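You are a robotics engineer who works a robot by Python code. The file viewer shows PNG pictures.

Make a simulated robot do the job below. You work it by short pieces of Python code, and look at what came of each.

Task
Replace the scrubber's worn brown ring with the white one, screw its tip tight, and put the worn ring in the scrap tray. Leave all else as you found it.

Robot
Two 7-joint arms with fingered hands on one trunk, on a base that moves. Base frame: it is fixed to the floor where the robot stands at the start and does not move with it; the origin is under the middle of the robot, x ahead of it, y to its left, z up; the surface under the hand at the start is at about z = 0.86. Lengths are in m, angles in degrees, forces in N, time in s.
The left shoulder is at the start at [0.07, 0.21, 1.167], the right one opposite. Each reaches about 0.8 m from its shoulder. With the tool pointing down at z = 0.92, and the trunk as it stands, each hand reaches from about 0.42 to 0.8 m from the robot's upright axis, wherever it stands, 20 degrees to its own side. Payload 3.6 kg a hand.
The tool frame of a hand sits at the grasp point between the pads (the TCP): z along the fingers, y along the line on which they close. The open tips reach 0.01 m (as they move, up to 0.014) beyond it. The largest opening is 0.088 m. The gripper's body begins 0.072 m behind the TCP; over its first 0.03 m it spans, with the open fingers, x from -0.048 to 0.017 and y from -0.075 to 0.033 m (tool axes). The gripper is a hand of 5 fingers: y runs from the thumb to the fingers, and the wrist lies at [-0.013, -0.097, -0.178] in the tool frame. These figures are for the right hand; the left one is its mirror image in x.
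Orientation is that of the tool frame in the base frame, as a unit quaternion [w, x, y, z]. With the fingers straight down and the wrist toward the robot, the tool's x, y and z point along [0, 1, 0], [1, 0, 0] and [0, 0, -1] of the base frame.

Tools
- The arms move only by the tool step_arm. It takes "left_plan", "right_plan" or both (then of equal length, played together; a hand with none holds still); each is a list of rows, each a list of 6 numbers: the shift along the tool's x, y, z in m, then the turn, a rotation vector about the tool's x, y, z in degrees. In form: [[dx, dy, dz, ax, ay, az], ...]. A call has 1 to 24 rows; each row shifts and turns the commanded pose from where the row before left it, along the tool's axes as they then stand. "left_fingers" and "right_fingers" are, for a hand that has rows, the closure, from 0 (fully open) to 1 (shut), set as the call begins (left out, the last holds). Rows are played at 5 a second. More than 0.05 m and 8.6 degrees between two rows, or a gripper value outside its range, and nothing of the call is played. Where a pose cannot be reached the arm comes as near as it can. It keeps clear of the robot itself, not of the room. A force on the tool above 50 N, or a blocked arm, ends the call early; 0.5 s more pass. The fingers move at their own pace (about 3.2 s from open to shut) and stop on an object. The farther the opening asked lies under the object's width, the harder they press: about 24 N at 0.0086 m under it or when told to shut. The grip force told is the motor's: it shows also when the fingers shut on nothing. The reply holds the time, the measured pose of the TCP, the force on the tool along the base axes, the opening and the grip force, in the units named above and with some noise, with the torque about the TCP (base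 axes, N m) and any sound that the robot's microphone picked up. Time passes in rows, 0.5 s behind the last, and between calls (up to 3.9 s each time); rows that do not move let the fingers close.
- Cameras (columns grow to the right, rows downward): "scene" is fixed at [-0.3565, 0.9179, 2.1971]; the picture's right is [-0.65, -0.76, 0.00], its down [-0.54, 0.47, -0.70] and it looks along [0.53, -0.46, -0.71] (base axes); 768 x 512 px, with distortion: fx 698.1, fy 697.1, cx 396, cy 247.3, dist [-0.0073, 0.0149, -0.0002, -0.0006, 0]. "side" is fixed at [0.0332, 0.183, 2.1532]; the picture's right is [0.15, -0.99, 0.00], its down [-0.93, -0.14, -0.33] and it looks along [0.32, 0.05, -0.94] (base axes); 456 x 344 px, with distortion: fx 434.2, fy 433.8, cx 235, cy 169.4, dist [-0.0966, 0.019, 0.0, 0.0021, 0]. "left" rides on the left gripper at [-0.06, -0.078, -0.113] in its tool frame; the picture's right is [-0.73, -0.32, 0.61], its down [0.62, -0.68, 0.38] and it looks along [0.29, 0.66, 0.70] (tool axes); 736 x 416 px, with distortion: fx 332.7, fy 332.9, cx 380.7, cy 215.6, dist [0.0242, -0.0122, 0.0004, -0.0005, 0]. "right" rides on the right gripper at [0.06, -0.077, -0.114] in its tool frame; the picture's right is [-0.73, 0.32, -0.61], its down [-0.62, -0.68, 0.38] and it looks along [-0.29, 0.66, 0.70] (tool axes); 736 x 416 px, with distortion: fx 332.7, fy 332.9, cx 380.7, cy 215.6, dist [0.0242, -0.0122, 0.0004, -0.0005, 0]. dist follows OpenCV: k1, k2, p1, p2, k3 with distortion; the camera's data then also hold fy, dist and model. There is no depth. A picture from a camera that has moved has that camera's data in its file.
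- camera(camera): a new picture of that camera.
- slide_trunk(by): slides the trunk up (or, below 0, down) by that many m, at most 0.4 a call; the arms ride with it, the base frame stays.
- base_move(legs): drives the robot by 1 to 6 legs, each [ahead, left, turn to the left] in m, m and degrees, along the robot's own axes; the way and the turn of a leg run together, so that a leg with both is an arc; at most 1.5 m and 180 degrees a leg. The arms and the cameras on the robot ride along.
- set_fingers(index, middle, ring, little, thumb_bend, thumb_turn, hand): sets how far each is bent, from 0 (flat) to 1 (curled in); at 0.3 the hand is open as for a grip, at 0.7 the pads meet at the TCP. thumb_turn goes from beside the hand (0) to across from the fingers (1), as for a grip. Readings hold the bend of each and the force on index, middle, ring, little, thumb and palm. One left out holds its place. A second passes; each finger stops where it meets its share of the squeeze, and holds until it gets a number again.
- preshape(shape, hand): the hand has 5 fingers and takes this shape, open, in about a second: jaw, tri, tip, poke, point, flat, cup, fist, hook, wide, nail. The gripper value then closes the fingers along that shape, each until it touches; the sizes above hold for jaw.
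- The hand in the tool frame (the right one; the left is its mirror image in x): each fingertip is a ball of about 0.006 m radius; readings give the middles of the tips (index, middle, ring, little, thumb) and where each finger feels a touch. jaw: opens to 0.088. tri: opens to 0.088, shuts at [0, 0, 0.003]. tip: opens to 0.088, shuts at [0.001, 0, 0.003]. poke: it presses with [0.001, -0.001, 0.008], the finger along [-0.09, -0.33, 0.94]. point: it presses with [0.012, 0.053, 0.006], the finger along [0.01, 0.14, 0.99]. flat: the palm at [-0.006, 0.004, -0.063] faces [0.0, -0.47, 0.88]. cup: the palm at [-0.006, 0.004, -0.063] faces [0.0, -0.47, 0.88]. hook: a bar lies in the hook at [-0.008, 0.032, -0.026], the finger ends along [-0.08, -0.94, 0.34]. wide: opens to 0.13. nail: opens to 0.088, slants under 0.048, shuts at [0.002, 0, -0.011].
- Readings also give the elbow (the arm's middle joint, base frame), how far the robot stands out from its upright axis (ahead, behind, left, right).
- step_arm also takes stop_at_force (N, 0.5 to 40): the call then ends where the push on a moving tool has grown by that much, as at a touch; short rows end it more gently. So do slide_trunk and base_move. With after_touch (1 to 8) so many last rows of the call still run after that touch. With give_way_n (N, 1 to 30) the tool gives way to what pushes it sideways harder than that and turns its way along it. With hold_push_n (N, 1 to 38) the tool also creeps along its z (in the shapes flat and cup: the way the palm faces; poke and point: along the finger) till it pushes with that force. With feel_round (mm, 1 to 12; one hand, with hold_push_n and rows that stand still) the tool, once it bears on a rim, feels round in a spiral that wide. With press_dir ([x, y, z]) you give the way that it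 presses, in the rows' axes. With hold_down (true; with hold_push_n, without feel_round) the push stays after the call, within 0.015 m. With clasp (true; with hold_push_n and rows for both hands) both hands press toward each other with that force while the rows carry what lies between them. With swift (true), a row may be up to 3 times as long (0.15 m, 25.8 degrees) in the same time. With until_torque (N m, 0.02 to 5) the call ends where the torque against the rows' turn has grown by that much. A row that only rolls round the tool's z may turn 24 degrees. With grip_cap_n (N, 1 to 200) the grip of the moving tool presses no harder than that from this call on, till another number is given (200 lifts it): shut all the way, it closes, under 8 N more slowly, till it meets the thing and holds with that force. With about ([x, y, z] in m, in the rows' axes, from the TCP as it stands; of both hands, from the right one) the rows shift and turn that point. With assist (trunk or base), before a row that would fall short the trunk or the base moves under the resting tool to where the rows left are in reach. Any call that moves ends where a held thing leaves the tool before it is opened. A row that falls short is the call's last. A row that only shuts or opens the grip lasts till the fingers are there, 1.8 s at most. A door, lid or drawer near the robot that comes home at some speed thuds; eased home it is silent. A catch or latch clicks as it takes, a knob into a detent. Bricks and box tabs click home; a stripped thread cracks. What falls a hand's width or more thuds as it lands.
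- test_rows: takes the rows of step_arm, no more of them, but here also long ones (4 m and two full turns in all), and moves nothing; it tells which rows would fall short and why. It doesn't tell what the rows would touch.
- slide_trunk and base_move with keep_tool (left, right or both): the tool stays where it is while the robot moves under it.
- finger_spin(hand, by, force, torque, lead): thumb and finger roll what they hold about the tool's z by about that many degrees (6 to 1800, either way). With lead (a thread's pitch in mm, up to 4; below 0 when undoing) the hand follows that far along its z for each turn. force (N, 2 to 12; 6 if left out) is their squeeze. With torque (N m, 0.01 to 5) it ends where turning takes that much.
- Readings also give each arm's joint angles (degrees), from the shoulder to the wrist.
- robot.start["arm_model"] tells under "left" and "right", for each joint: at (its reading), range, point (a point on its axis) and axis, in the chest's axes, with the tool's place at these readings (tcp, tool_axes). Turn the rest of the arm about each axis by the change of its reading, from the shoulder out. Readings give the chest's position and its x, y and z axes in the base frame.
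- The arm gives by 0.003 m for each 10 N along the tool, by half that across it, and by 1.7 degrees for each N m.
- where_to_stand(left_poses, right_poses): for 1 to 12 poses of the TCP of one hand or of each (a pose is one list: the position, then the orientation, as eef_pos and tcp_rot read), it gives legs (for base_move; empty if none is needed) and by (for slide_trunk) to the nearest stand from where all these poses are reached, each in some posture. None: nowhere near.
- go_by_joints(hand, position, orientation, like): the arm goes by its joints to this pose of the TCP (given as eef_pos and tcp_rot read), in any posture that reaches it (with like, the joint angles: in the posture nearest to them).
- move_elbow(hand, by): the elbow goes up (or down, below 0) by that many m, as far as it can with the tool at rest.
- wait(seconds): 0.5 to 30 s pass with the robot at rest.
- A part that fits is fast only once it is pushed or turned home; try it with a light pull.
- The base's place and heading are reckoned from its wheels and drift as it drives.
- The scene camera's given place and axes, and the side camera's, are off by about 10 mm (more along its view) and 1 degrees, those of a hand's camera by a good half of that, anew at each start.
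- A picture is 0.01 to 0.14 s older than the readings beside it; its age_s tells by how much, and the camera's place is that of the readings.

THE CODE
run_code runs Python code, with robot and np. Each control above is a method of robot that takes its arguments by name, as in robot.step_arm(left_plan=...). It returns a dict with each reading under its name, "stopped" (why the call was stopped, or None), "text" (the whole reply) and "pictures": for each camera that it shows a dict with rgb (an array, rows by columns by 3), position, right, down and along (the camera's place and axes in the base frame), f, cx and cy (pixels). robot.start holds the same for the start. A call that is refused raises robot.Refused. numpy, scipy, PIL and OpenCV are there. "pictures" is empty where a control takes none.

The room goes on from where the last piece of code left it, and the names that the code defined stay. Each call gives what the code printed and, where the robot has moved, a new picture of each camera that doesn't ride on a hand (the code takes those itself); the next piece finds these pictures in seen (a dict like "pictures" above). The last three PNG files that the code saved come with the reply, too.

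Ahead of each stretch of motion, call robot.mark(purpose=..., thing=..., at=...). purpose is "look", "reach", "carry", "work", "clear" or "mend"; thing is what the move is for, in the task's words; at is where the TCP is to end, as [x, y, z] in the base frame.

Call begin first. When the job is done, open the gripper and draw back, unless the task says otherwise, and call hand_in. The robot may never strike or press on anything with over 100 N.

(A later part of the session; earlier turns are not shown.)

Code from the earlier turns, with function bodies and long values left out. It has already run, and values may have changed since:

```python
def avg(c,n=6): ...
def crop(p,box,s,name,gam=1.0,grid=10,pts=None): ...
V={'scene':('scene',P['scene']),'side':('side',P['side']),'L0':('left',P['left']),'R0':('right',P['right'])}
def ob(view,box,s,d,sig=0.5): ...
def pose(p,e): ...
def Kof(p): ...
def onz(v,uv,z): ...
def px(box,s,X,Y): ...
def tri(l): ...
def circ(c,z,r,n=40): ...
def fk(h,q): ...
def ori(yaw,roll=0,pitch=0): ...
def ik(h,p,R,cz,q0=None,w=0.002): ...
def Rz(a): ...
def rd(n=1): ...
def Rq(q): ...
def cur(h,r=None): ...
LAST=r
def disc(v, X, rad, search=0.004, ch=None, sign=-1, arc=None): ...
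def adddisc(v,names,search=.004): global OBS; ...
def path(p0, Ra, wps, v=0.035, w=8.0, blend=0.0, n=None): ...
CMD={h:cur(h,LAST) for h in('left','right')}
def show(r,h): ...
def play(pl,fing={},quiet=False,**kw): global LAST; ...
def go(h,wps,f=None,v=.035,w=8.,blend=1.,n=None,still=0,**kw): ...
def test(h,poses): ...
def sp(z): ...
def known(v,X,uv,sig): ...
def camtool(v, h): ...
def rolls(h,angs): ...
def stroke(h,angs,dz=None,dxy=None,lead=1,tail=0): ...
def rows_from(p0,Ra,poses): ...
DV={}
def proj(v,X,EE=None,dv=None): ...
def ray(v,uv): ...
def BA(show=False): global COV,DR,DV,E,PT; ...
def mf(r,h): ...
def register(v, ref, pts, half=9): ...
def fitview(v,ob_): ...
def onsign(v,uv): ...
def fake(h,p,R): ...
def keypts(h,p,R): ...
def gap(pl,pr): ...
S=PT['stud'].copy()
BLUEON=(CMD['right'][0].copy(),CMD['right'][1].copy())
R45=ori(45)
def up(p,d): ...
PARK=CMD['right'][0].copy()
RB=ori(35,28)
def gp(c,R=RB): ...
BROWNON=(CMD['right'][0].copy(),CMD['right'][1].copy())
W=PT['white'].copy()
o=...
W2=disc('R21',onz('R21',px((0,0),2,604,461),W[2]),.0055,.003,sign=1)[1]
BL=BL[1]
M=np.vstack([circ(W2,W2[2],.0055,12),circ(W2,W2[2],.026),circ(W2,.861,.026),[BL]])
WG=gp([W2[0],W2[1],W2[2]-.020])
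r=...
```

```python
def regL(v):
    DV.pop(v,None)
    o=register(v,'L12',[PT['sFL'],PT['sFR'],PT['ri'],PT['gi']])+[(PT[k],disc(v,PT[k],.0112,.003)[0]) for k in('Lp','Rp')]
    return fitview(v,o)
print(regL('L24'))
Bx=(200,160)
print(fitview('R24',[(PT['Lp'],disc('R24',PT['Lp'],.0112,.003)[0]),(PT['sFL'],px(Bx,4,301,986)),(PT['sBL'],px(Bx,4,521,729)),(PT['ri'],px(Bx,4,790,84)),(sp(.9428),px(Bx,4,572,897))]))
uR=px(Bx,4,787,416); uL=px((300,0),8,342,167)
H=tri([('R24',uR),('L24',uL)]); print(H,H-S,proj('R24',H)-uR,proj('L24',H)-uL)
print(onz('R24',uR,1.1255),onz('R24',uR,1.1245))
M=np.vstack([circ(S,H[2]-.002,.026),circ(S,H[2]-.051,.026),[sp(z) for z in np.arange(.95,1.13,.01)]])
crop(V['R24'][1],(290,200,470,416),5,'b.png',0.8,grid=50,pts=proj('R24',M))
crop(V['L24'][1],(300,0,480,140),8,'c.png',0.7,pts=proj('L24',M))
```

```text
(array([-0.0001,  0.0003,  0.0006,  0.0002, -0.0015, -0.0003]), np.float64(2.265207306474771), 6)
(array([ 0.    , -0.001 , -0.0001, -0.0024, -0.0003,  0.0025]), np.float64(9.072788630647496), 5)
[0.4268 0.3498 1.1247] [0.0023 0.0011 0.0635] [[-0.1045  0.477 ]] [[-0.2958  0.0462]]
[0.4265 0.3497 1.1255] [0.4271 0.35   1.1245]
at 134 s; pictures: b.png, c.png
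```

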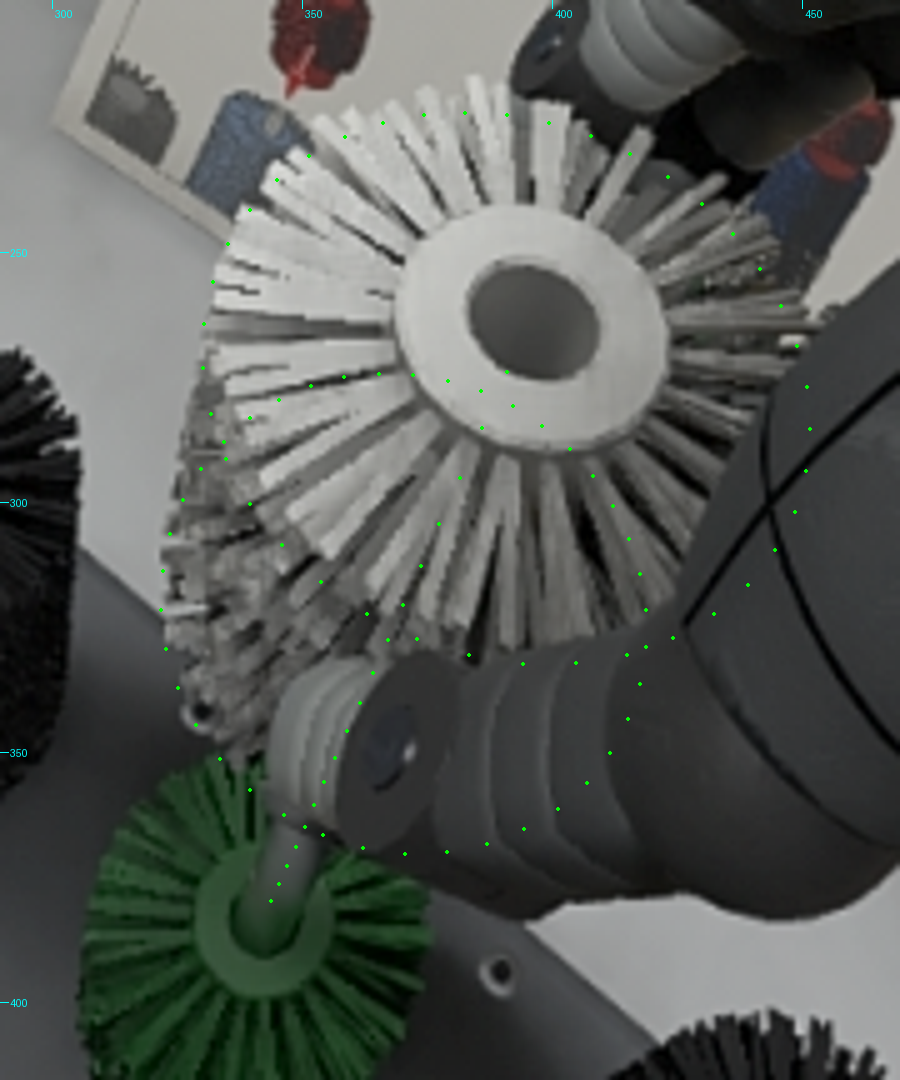

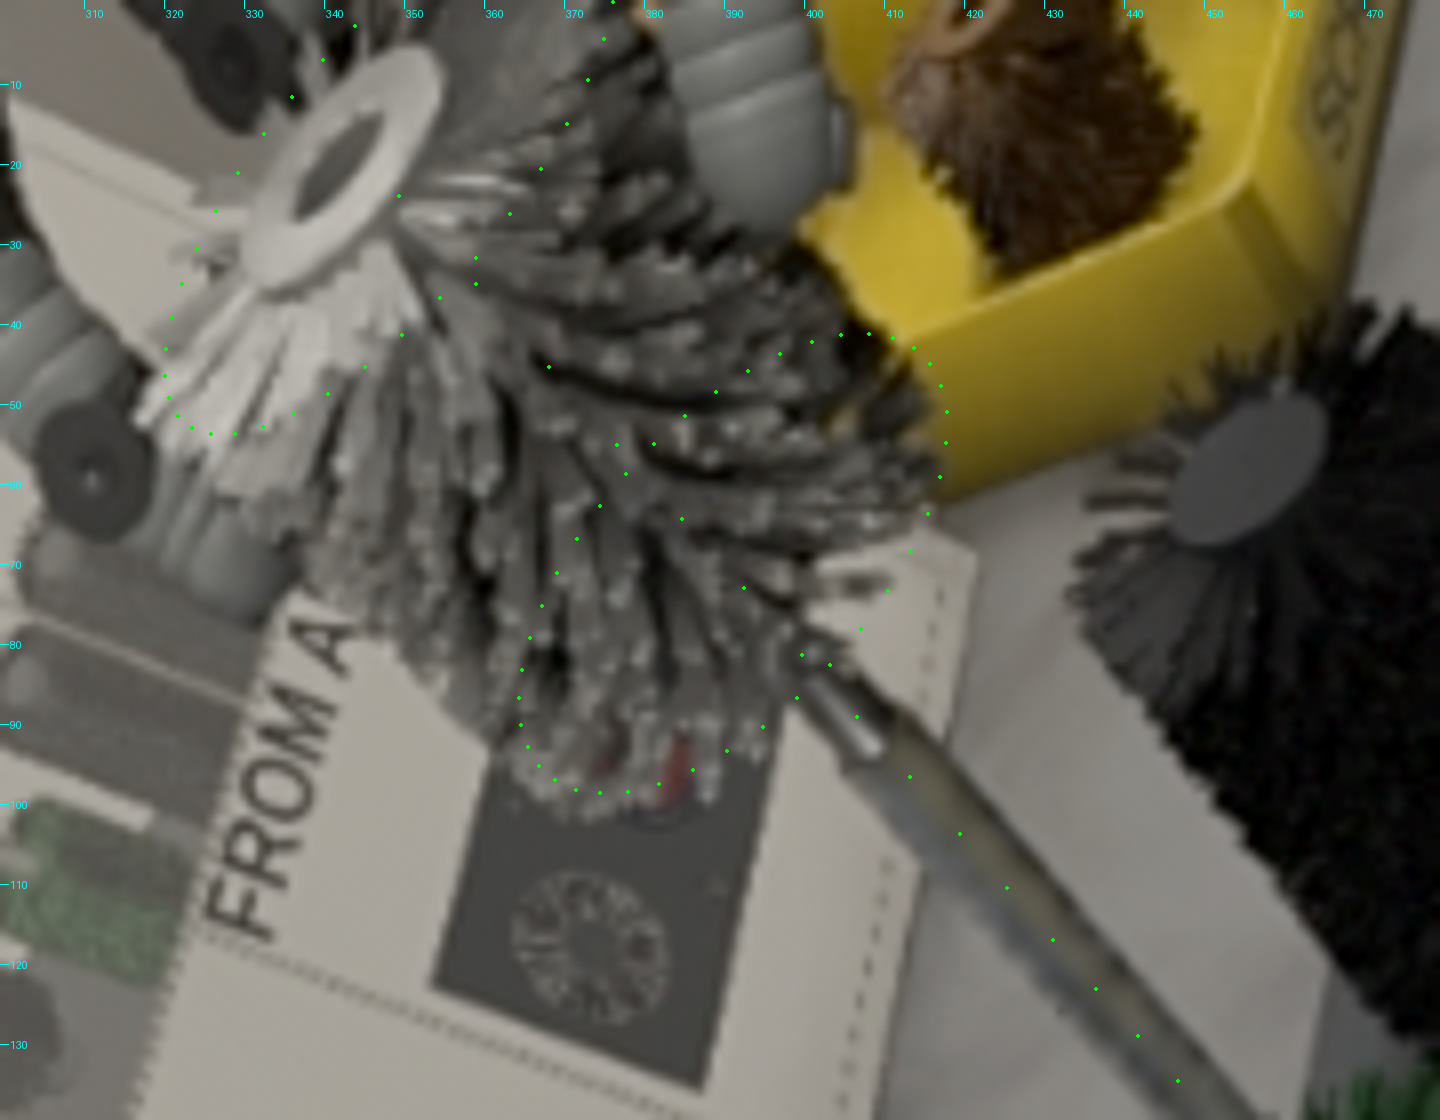

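```python
p0=CMD['right'][0]; off=np.array([-.0019,-.0009,0]); WON=BROWNON[0]+off
robot.mark(purpose='carry',thing='white ring',at=WON.tolist())
pl=[(p0+off+[0,0,-d],RB) for d in(.003,.007,.010,.013,.017,.021,.025,.029,.034,.039,.044)]
r=play({'right':pl},stop_at_force=4)
V['R25']=('right',avg('right',2)); V['L25']=('left',avg('left',2))
crop(V['R25'][1],(200,160,500,416),4,'b.png',0.8,grid=50,pts=proj('R25',np.array(list(PT.values()))))
crop(V['L25'][1],(300,0,520,200),6,'c.png',0.7,pts=proj('L25',np.array(list(PT.values()))))
```

```text
right t 136.6 stop None p [0.4247 0.3488 1.0636] yaw 35.0 dp [0.1 1.3 1. ] dR [ 0.  -0.2 -0. ] F [1.4, 0.2, 0.6] T [0.0, 0.03, -0.02] w 0.0441 g 14.1 ff [7.6, 7.4, 0.1, 0.0, 13.8, 0.1]
   | right joints allow a turn about the tool's z of: [60.0, -100.0]
at 137 s; pictures: scene, side, b.png, c.png
```

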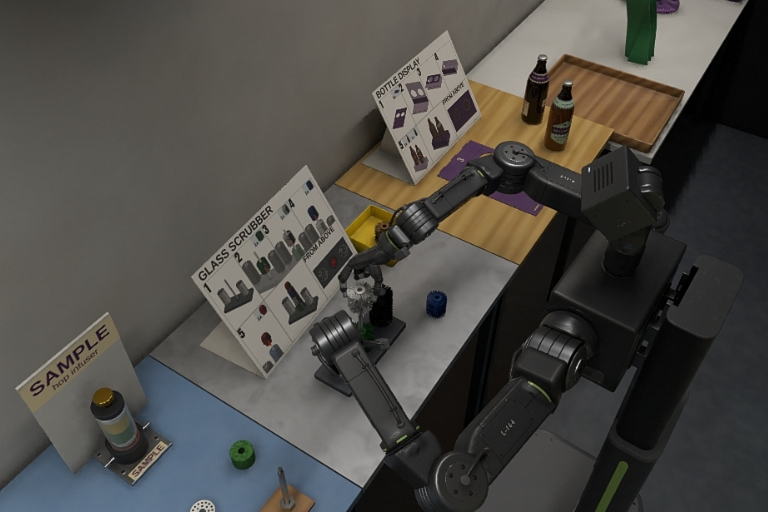

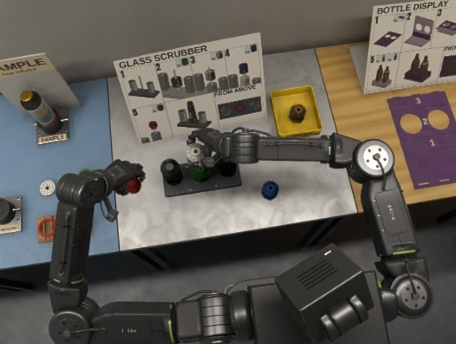

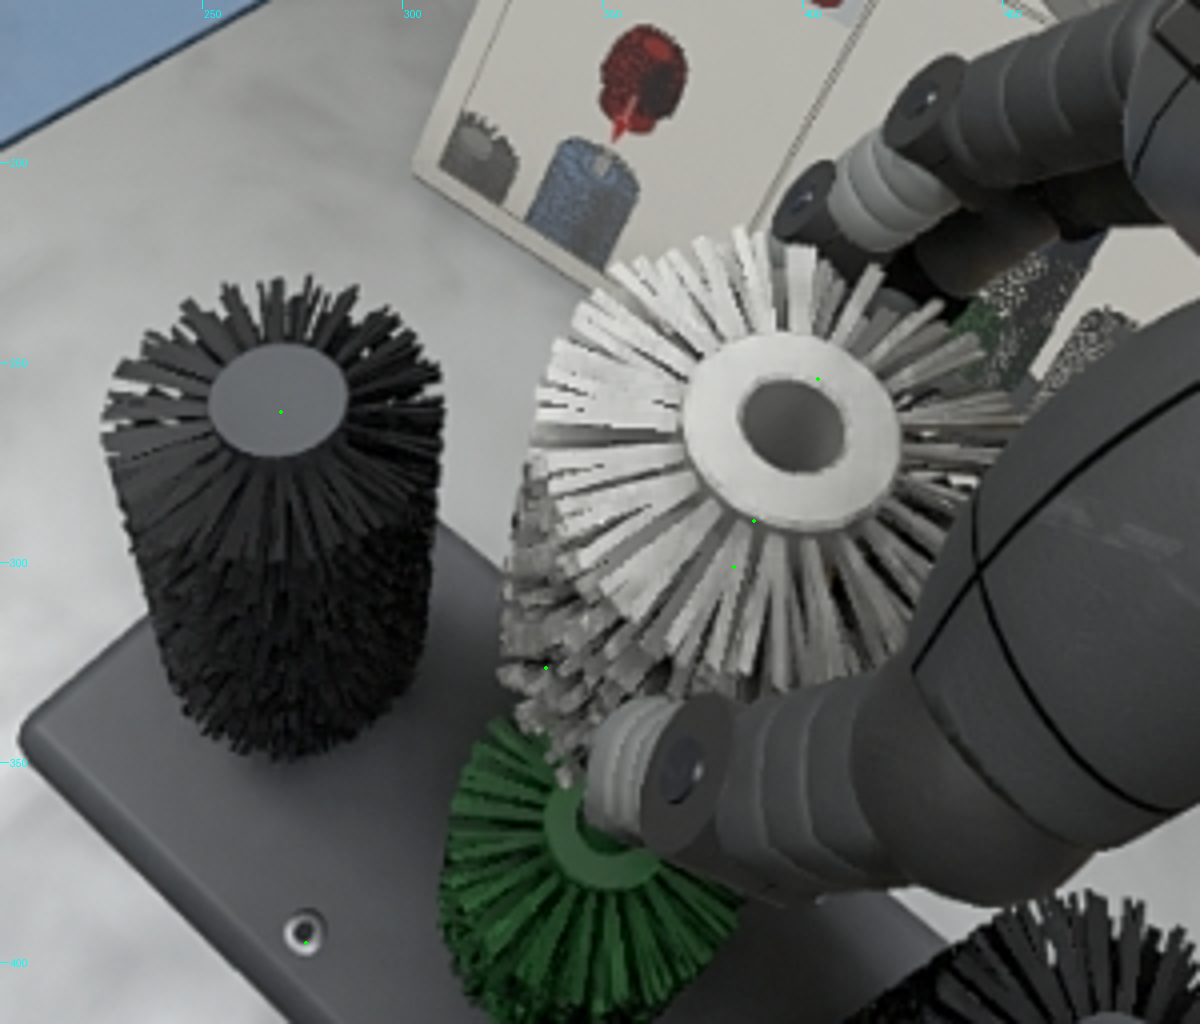

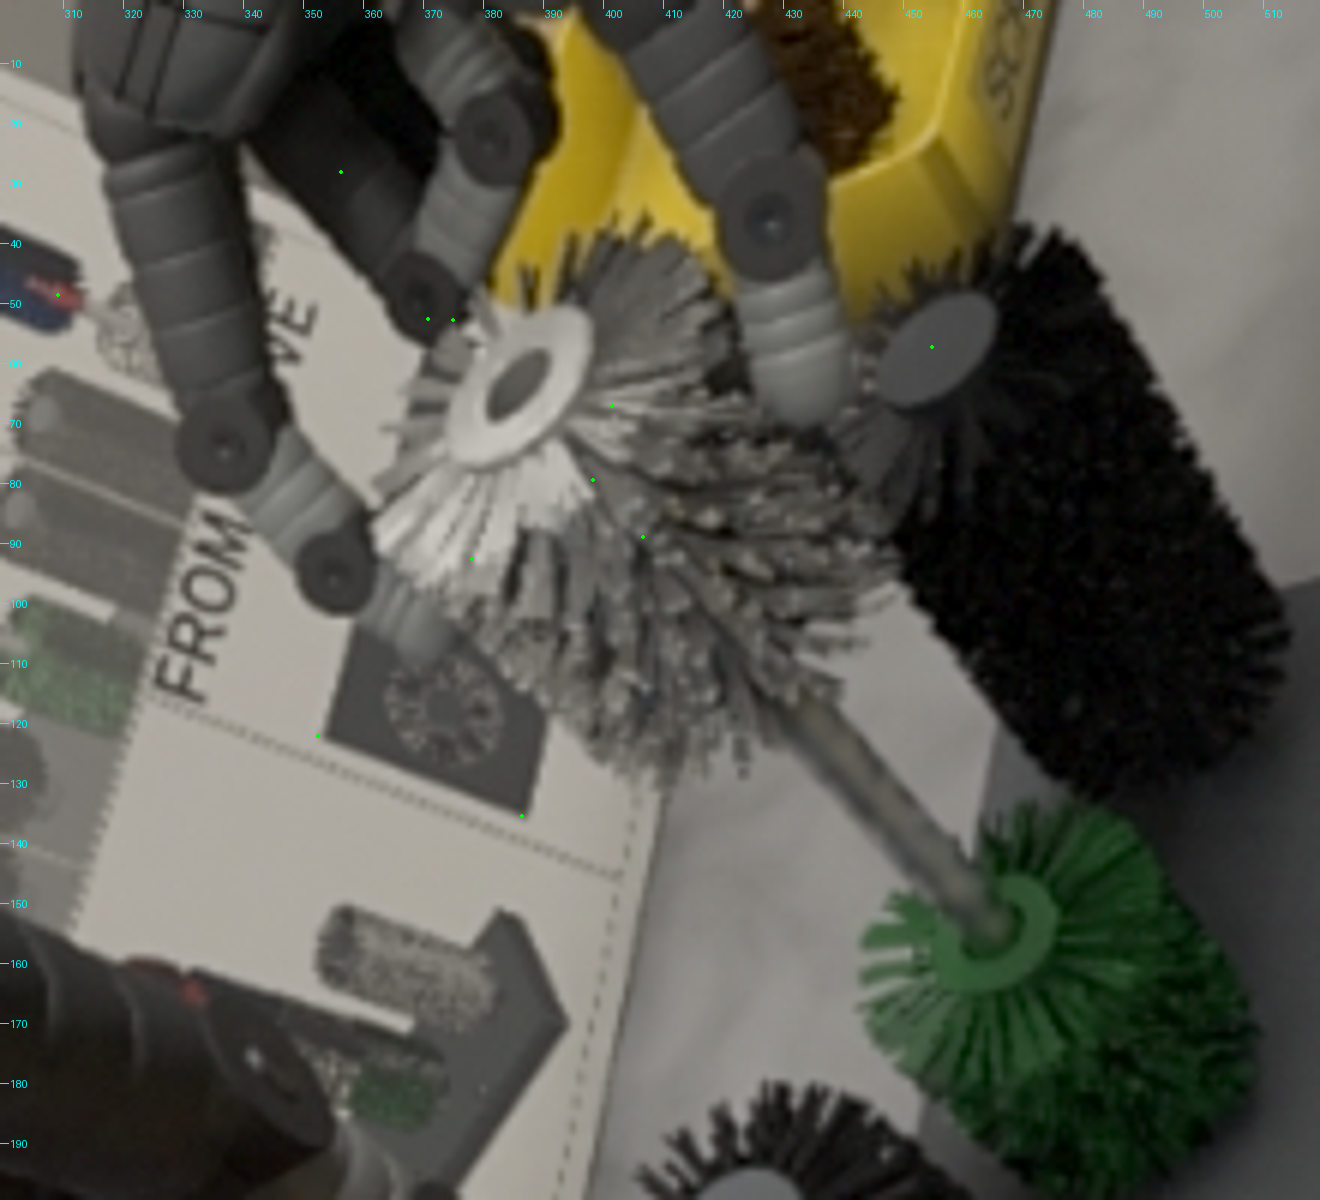

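```python
WON=WON+[.0004,0,0]
robot.mark(purpose='carry',thing='white ring',at=WON.tolist())
r=go('right',[(up(WON,.010),RB)],v=.012)
if not r['stopped'] and r['right_wrist_force'][2]<4:
    r=play({'right':[(up(WON,d),RB) for d in(.007,.004,.002,0,-.0015,-.003,-.0045,-.006,-.0075,-.009)]},stop_at_force=5)
V['R26']=('right',avg('right',2)); V['L26']=('left',avg('left',2))
crop(V['R26'][1],(200,60,600,416),3,'a.png',0.6,grid=50,pts=proj('R26',np.array(list(PT.values()))))
crop(V['L26'][1],(280,0,560,220),5,'b.png',0.6,pts=proj('L26',np.array(list(PT.values()))))
```

```text
right t 138.5 stop None p [0.4252 0.349  0.9905] yaw 35.0 dp [0.2 1.5 1.9] dR [ 0.  -0.2 -0. ] F [1.4, 0.7, -0.6] T [0.02, 0.0, 0.0] w 0.0441 g 14.1 ff [7.4, 7.3, 0.0, 0.0, 13.9, 0.1]
   | right joints allow a turn about the tool's z of: [70.0, -30.0]
right t 140.9 stop stopped in row 10 (right hand): the force on the tool changed by as much as was asked; the commanded pose now lies on the row's line, as far along as the tool got p [0.4251 0.3496 0.9775] yaw 35.0 dp [0.1 2.1 7.9] dR [-0.1 -0.3 -0. ] F [-0.4, -0.2, 2.0] T [0.01, 0.01, -0.03] w 0.0443 g 13.3 ff [6.9, 6.6, 0.1, 0.0, 14.1, 0.0]
   | right joints allow a turn about the tool's z of: [70.0, -30.0]
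   | stopped in row 10 (right hand): the force on the tool changed by as much as was asked; the commanded pose now lies on the row's line, as far along as the tool got
at 141 s; pictures: scene, side, a.png, b.png
```

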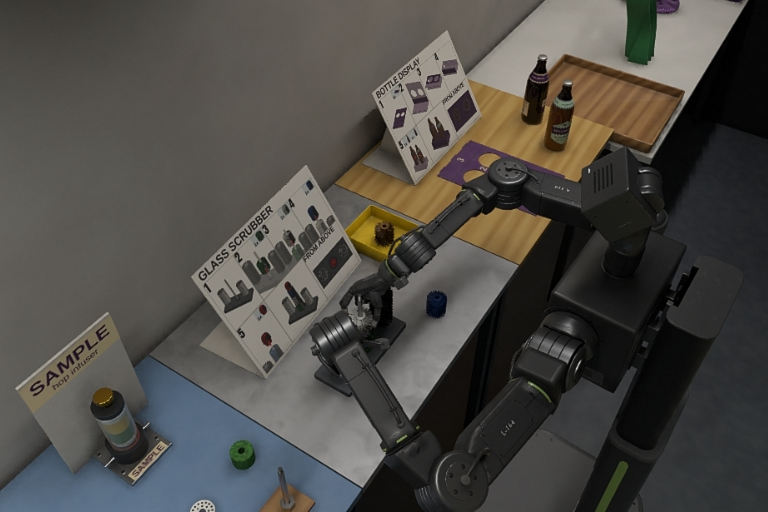

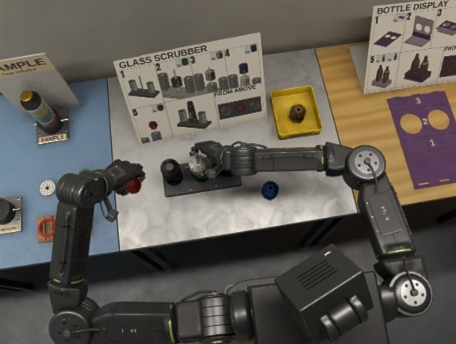

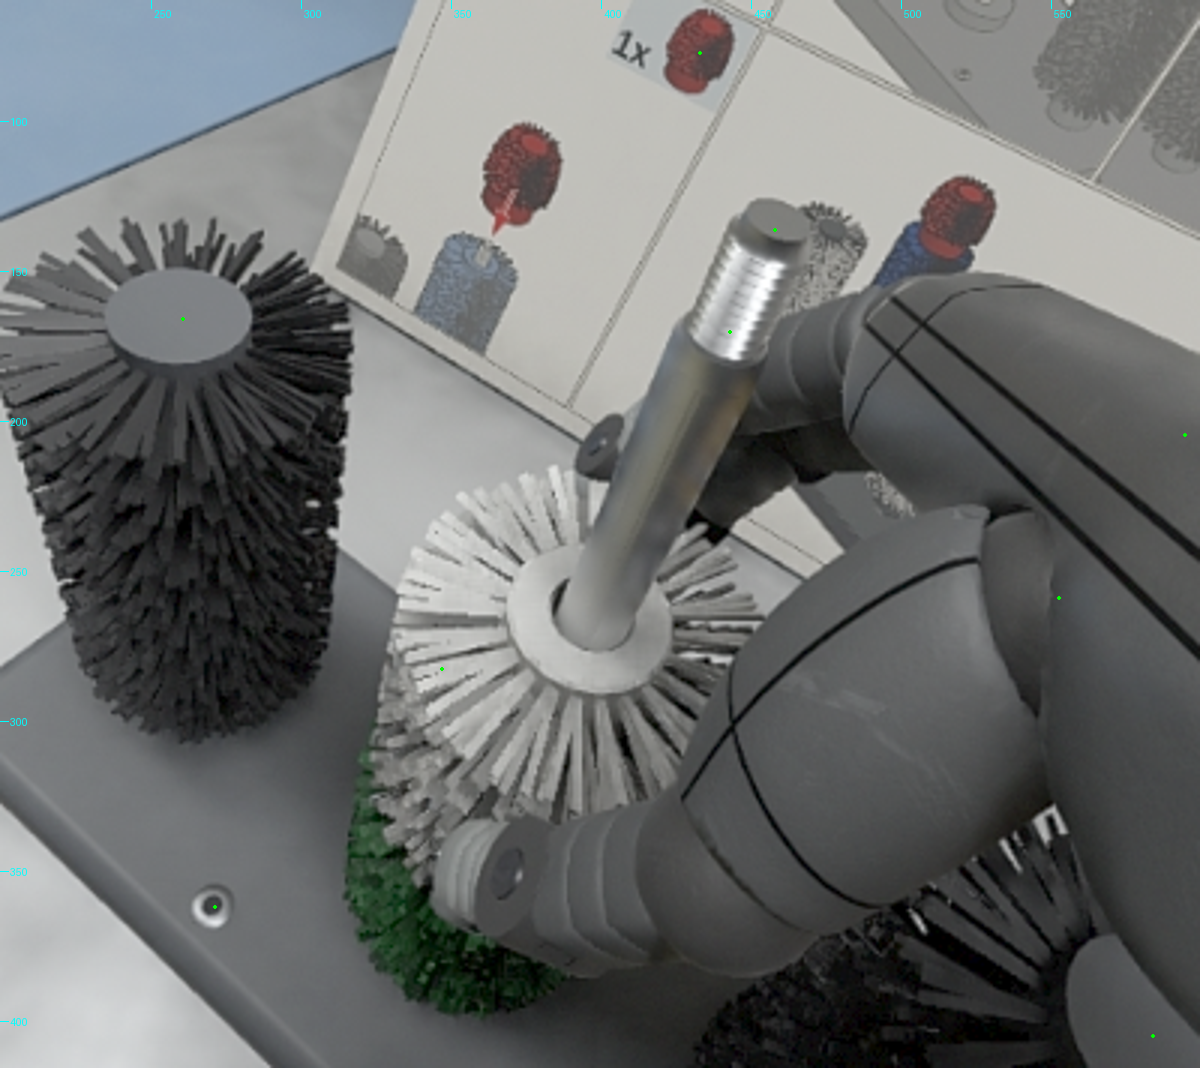

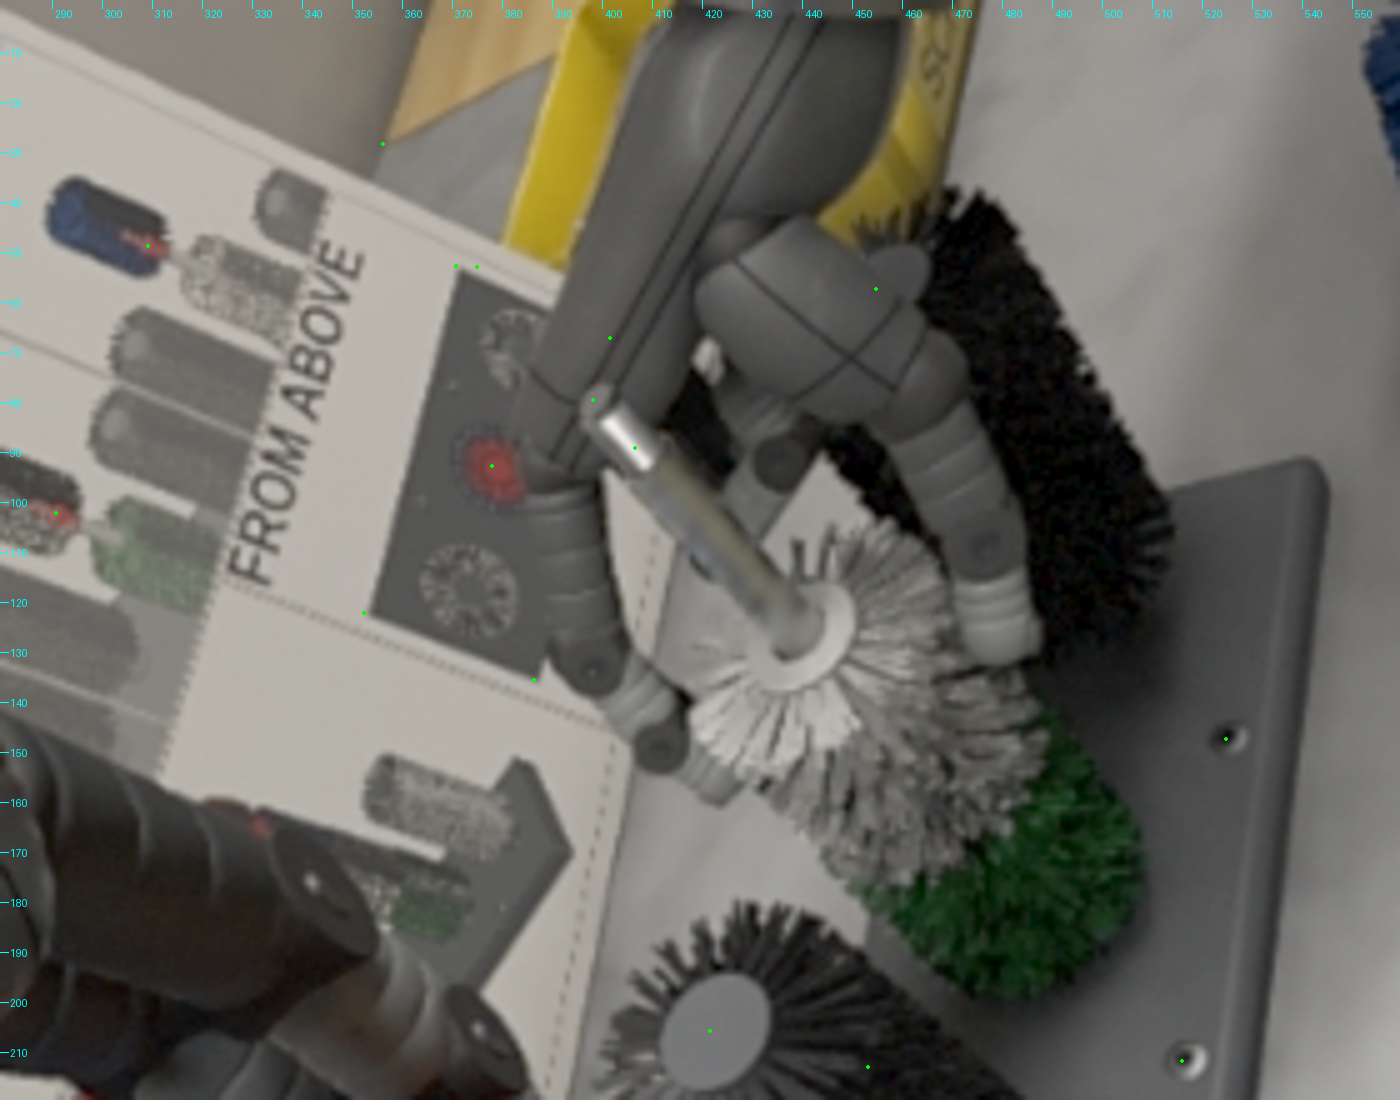

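```python
CMD['right']=(up(WON,-.002),RB)
pl=[CMD['right']]+path(*CMD['right'],[(up(WON,.06),RB),(WON+[.018,-.04,.095],RB),(np.array([.41,.16,1.04]),ori(42,8)),(up(PARK,.08),R45),(up(PARK,.042),R45)],v=.03,blend=.8)
t=robot.test_rows(right_plan=rows_from(*CMD['right'],pl))['text']; print(len(pl),t)
if 'every row' in t:
    robot.mark(purpose='reach',thing='blue ring',at=PARK.tolist())
    r=play({'right':pl},{'right':.25})
    V['R27']=('right',avg('right',3))
    crop(V['R27'][1],(0,0,736,416),2,'a.png',0.7,grid=50,pts=proj('R27',np.array(list(PT.values())+[BL])))
    print(camtool('R27','right')[0],CMD['right'][0]); print(disc('R27',BL,.0055,.005,sign=1))
```

```text
15 every row is in reach
right fingertips at the last pose, as now bent (base frame): [[0.42, 0.162, 0.937], [0.431, 0.15, 0.937], [0.418, 0.118, 0.995], [0.425, 0.111, 0.999], [0.382, 0.114, 0.938]]
right t 145.3 stop None p [0.4039 0.1375 0.9392] yaw 45.1 dp [-1.1  2.5 -1. ] dR [0.3 0.  0.1] F [0.4, 0.2, -0.6] T [0.0, 0.0, 0.0] w 0.0647 g 0.0 ff [0.1, 0.0, 0.1, 0.0, 0.0, 0.1]
   | right joints allow a turn about the tool's z of: [110.0, -150.0]
[0.4041 0.1344 0.939 ] [0.405  0.135  0.9402]
(array([359.1341, 301.7184]), array([0.4039, 0.1333, 0.9137]), np.float64(0.005654896869398494), np.float64(5.574247260857695))
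at 145 s; pictures: scene, side, a.png
```

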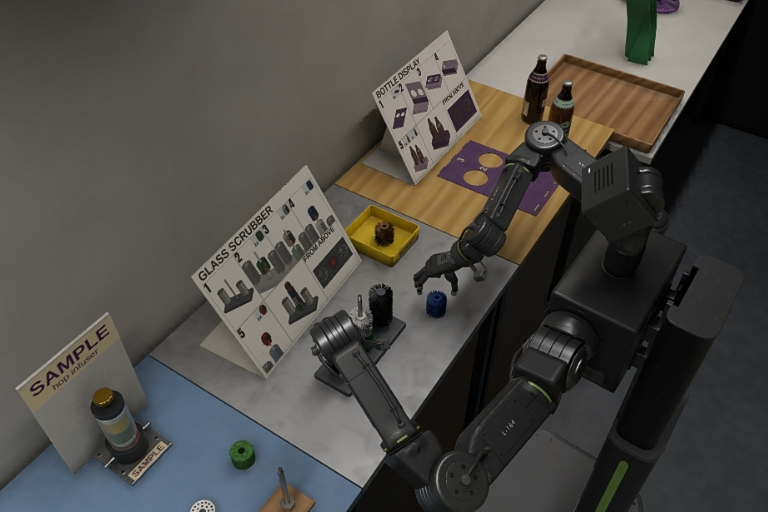

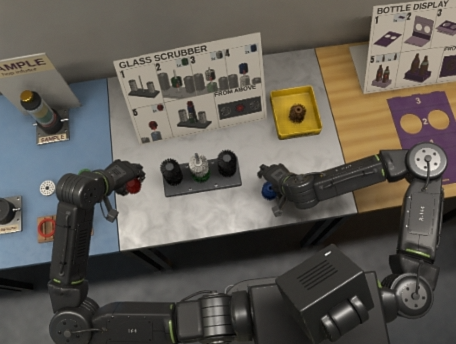

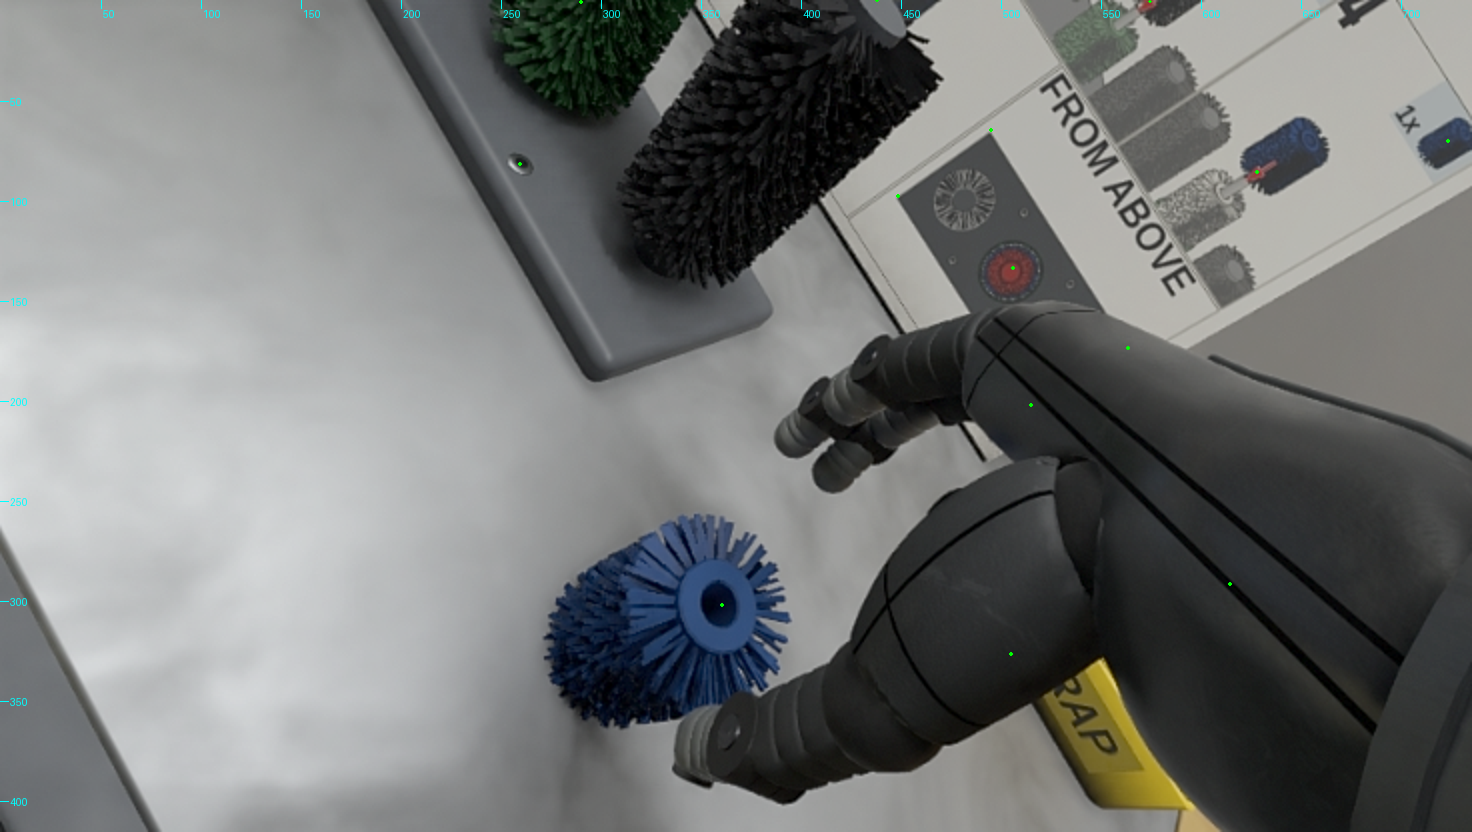

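```python
robot.mark(purpose='reach',thing='blue ring',at=PARK.tolist())
PK=PARK+[.0006,0,0]
r=go('right',[(PK,R45)],v=.015)
V['R28']=('right',avg('right',1))
c=V['R28'][1]['rgb'][290:310,340:370].reshape(-1,3).mean(0); print(c)
if not r['stopped'] and c[2]>c[0]+8:
    r=play({'right':[CMD['right']]*3},{'right':1.0},grip_cap_n=16); print(r['right_fingertips'])
    if not r['stopped'] and .034<r['right_gripper_width']<.046 and min(r['right_finger forces'][:2])>2:
        pb=BLUEON[0]
        robot.mark(purpose='carry',thing='blue ring',at=pb.tolist())
        r=go('right',[(up(PK,.07),R45),(np.array([.408,.17,1.07]),R45),(pb+[-.003,-.035,.092],R45),(up(pb,.088),R45),(up(pb,.075),R45)],v=.028,blend=1.0)
        V['R29']=('right',avg('right',4)); V['L29']=('left',avg('left',4))
        crop(V['R29'][1],(150,160,500,416),4,'b.png',0.7,grid=50,pts=proj('R29',np.array(list(PT.values()))))
        print(regL('L29'))
        crop(V['L29'][1],(300,0,480,140),8,'c.png',0.6,pts=proj('L29',np.vstack([circ(S,1.122,.0235),circ(S,1.073,.0235),[sp(z) for z in np.arange(1.004,1.125,.01)]])))
        print(camtool('R29','right')[0],CMD['right'][0])
```

```text
right t 146.6 stop None p [0.4074 0.135  0.8974] yaw 45.1 dp [ 1.8  0.  -0.8] dR [0.3 0.  0.1] F [0.7, -0.3, 1.0] T [0.01, 0.03, -0.04] w 0.0647 g 0.0 ff [0.1, 0.0, 0.0, 0.1, 0.0, 0.1]
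   | right joints allow a turn about the tool's z of: [120.0, -40.0]
[ 4.145   9.8467 24.48  ]
right t 148.6 stop None p [0.4074 0.1354 0.8974] yaw 45.1 dp [ 1.8  0.4 -0.8] dR [0.3 0.  0.1] F [-0.2, 0.3, 0.6] T [-0.01, 0.0, -0.02] w 0.0396 g 16.1 ff [7.7, 7.7, 0.0, 0.0, 15.2, 0.0]
   | right_mean force: [0.14, -0.04, -0.05]
   | right joints allow a turn about the tool's z of: [120.0, -40.0]
[[0.0084, 0.0262, 0.0022], [-0.0068, 0.0273, 0.0035], [-0.0209, -0.0063, -0.0525], [-0.0302, -0.0058, -0.0567], [-0.001, -0.0284, 0.0034]]
right t 152.1 stop None p [0.4265 0.3495 1.1061] yaw 45.1 dp [ 2.   0.8 -0.9] dR [0.1 0.1 0.1] F [-0.7, 0.5, 0.3] T [-0.01, 0.03, 0.02] w 0.0394 g 16.1 ff [7.7, 7.6, 0.0, 0.0, 15.0, 0.0]
   | right joints allow a turn about the tool's z of: [20.0, -70.0]
(array([-0.    ,  0.0003,  0.0006,  0.0004, -0.0014, -0.0003]), np.float64(1.8669228401622266), 6)
[0.4254 0.3493 1.1059] [0.4245 0.3487 1.107 ]
at 152 s; pictures: scene, side, b.png, c.png
```

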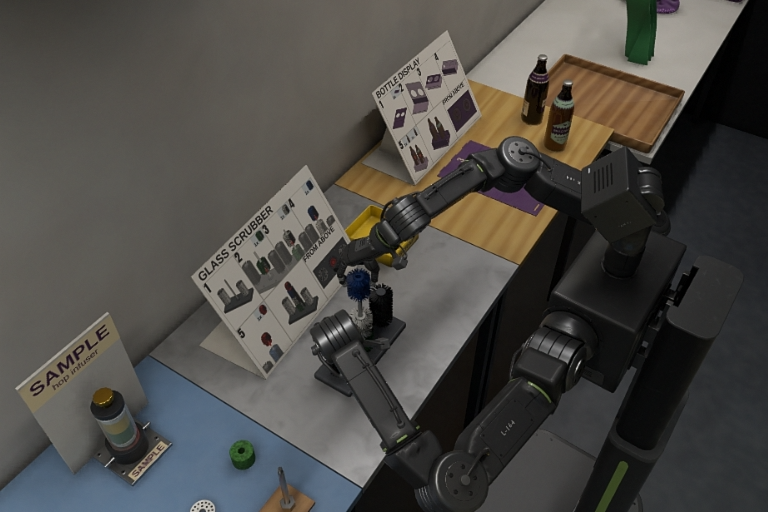

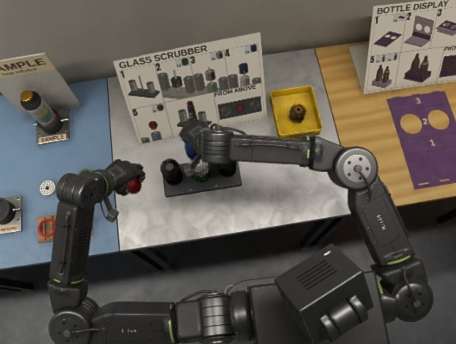

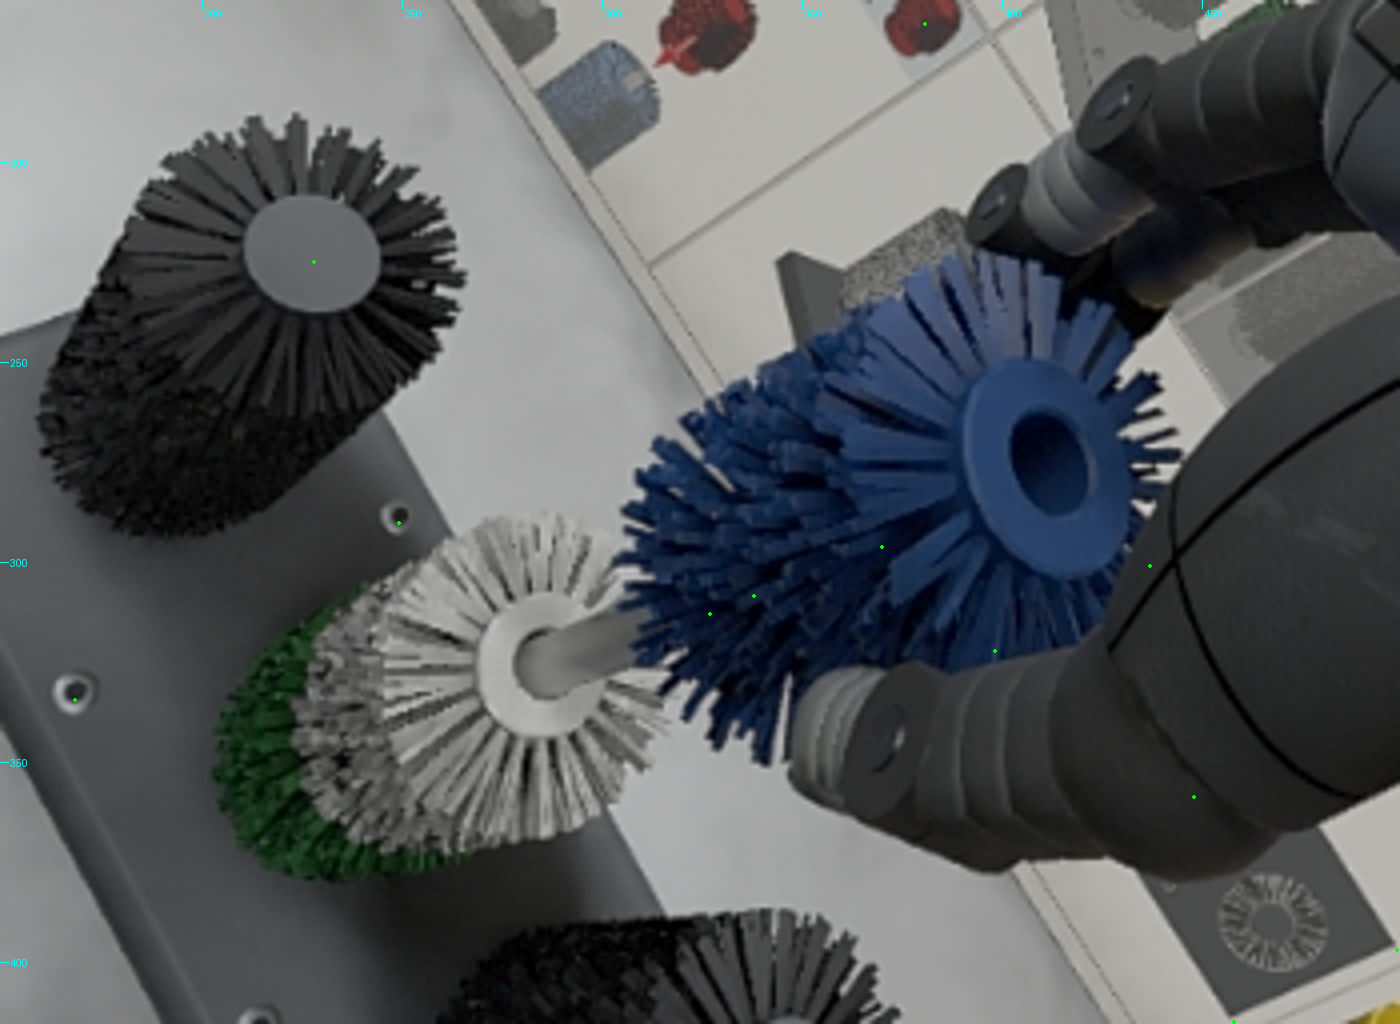

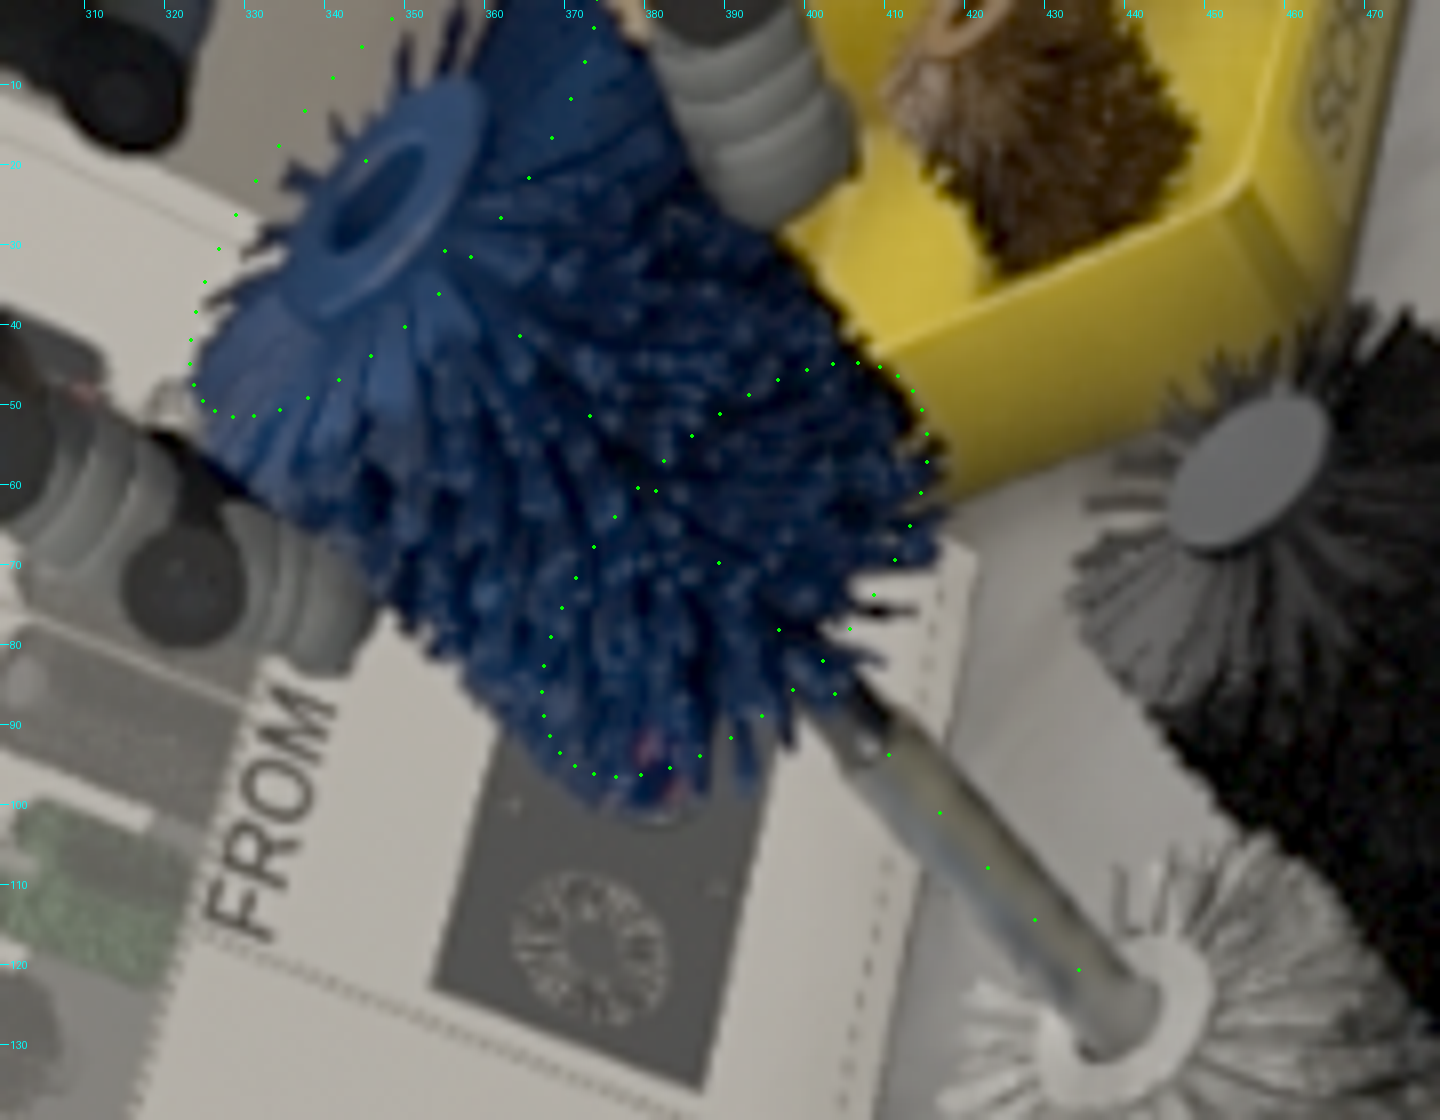

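```python
Bx=(150,160)
print(fitview('R29',[(PT['Lp'],disc('R29',PT['Lp'],.0112,.003)[0]),(PT['sFL'],px(Bx,4,74,692)),(PT['sBL'],px(Bx,4,398,517)),(PT['ri'],px(Bx,4,923,18)),(sp(.9955),px(Bx,4,545,664))]))
uR=px(Bx,4,1050,463); uL=px((300,0),8,378,197)
H=tri([('R29',uR),('L29',uL)]); print(H,H-S,proj('R29',H)-uR,proj('L29',H)-uL)
```

```text
(array([ 0.0001, -0.0014,  0.0001, -0.0011,  0.0002, -0.0002]), np.float64(6.45537610025498), 5)
[0.4259 0.3493 1.121 ] [0.0014 0.0006 0.0599] [[-0.0201  0.0229]] [[-0.019   0.0001]]
at 152 s; pictures: none, as the robot has not moved
```

```python
p0=CMD['right'][0]; off=np.array([-.0012,-.0005,0]); BON=p0+off+[0,0,-.0722]
robot.mark(purpose='carry',thing='blue ring',at=BON.tolist())
pl=[(p0+off+[0,0,-d],R45) for d in(.002,.005,.008,.012,.016,.020,.025,.030,.035,.040,.045,.050,.055,.060,.065,.068,.0705,.0725,.074,.0755,.077,.0785,.080,.0815)]
r=play({'right':pl},stop_at_force=4.5)
V['R30']=('right',avg('right',2)); V['L30']=('left',avg('left',4)); print(regL('L30'))
crop(V['R30'][1],(130,130,480,416),4,'a.png',0.7,grid=50,pts=proj('R30',np.array(list(PT.values()))))
crop(V['L30'][1],(340,20,560,220),6,'b.png',0.6,pts=proj('L30',np.vstack([circ(PT['bhub'],PT['bhub'][2],.012,16),[S]])))
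```

```text
right t 156.8 stop stopped in row 21 (right hand): the force on the tool changed by as much as was asked; the commanded pose now lies on the row's line, as far along as the tool got p [0.4241 0.3486 1.0335] yaw 45.1 dp [0.8 0.4 8. ] dR [0.3 0.  0.1] F [2.6, -0.6, 1.7] T [0.02, -0.02, 0.03] w 0.0392 g 16.2 ff [8.1, 7.9, 0.1, 0.0, 14.5, 0.0]
   | right joints allow a turn about the tool's z of: [30.0, -80.0]
   | stopped in row 21 (right hand): the force on the tool changed by as much as was asked; the commanded pose now lies on the row's line, as far along as the tool got
(array([ 0.0002,  0.0004,  0.0002,  0.0002, -0.0014, -0.0001]), np.float64(7.191778912385304), 6)
at 157 s; pictures: scene, side, a.png, b.png
```

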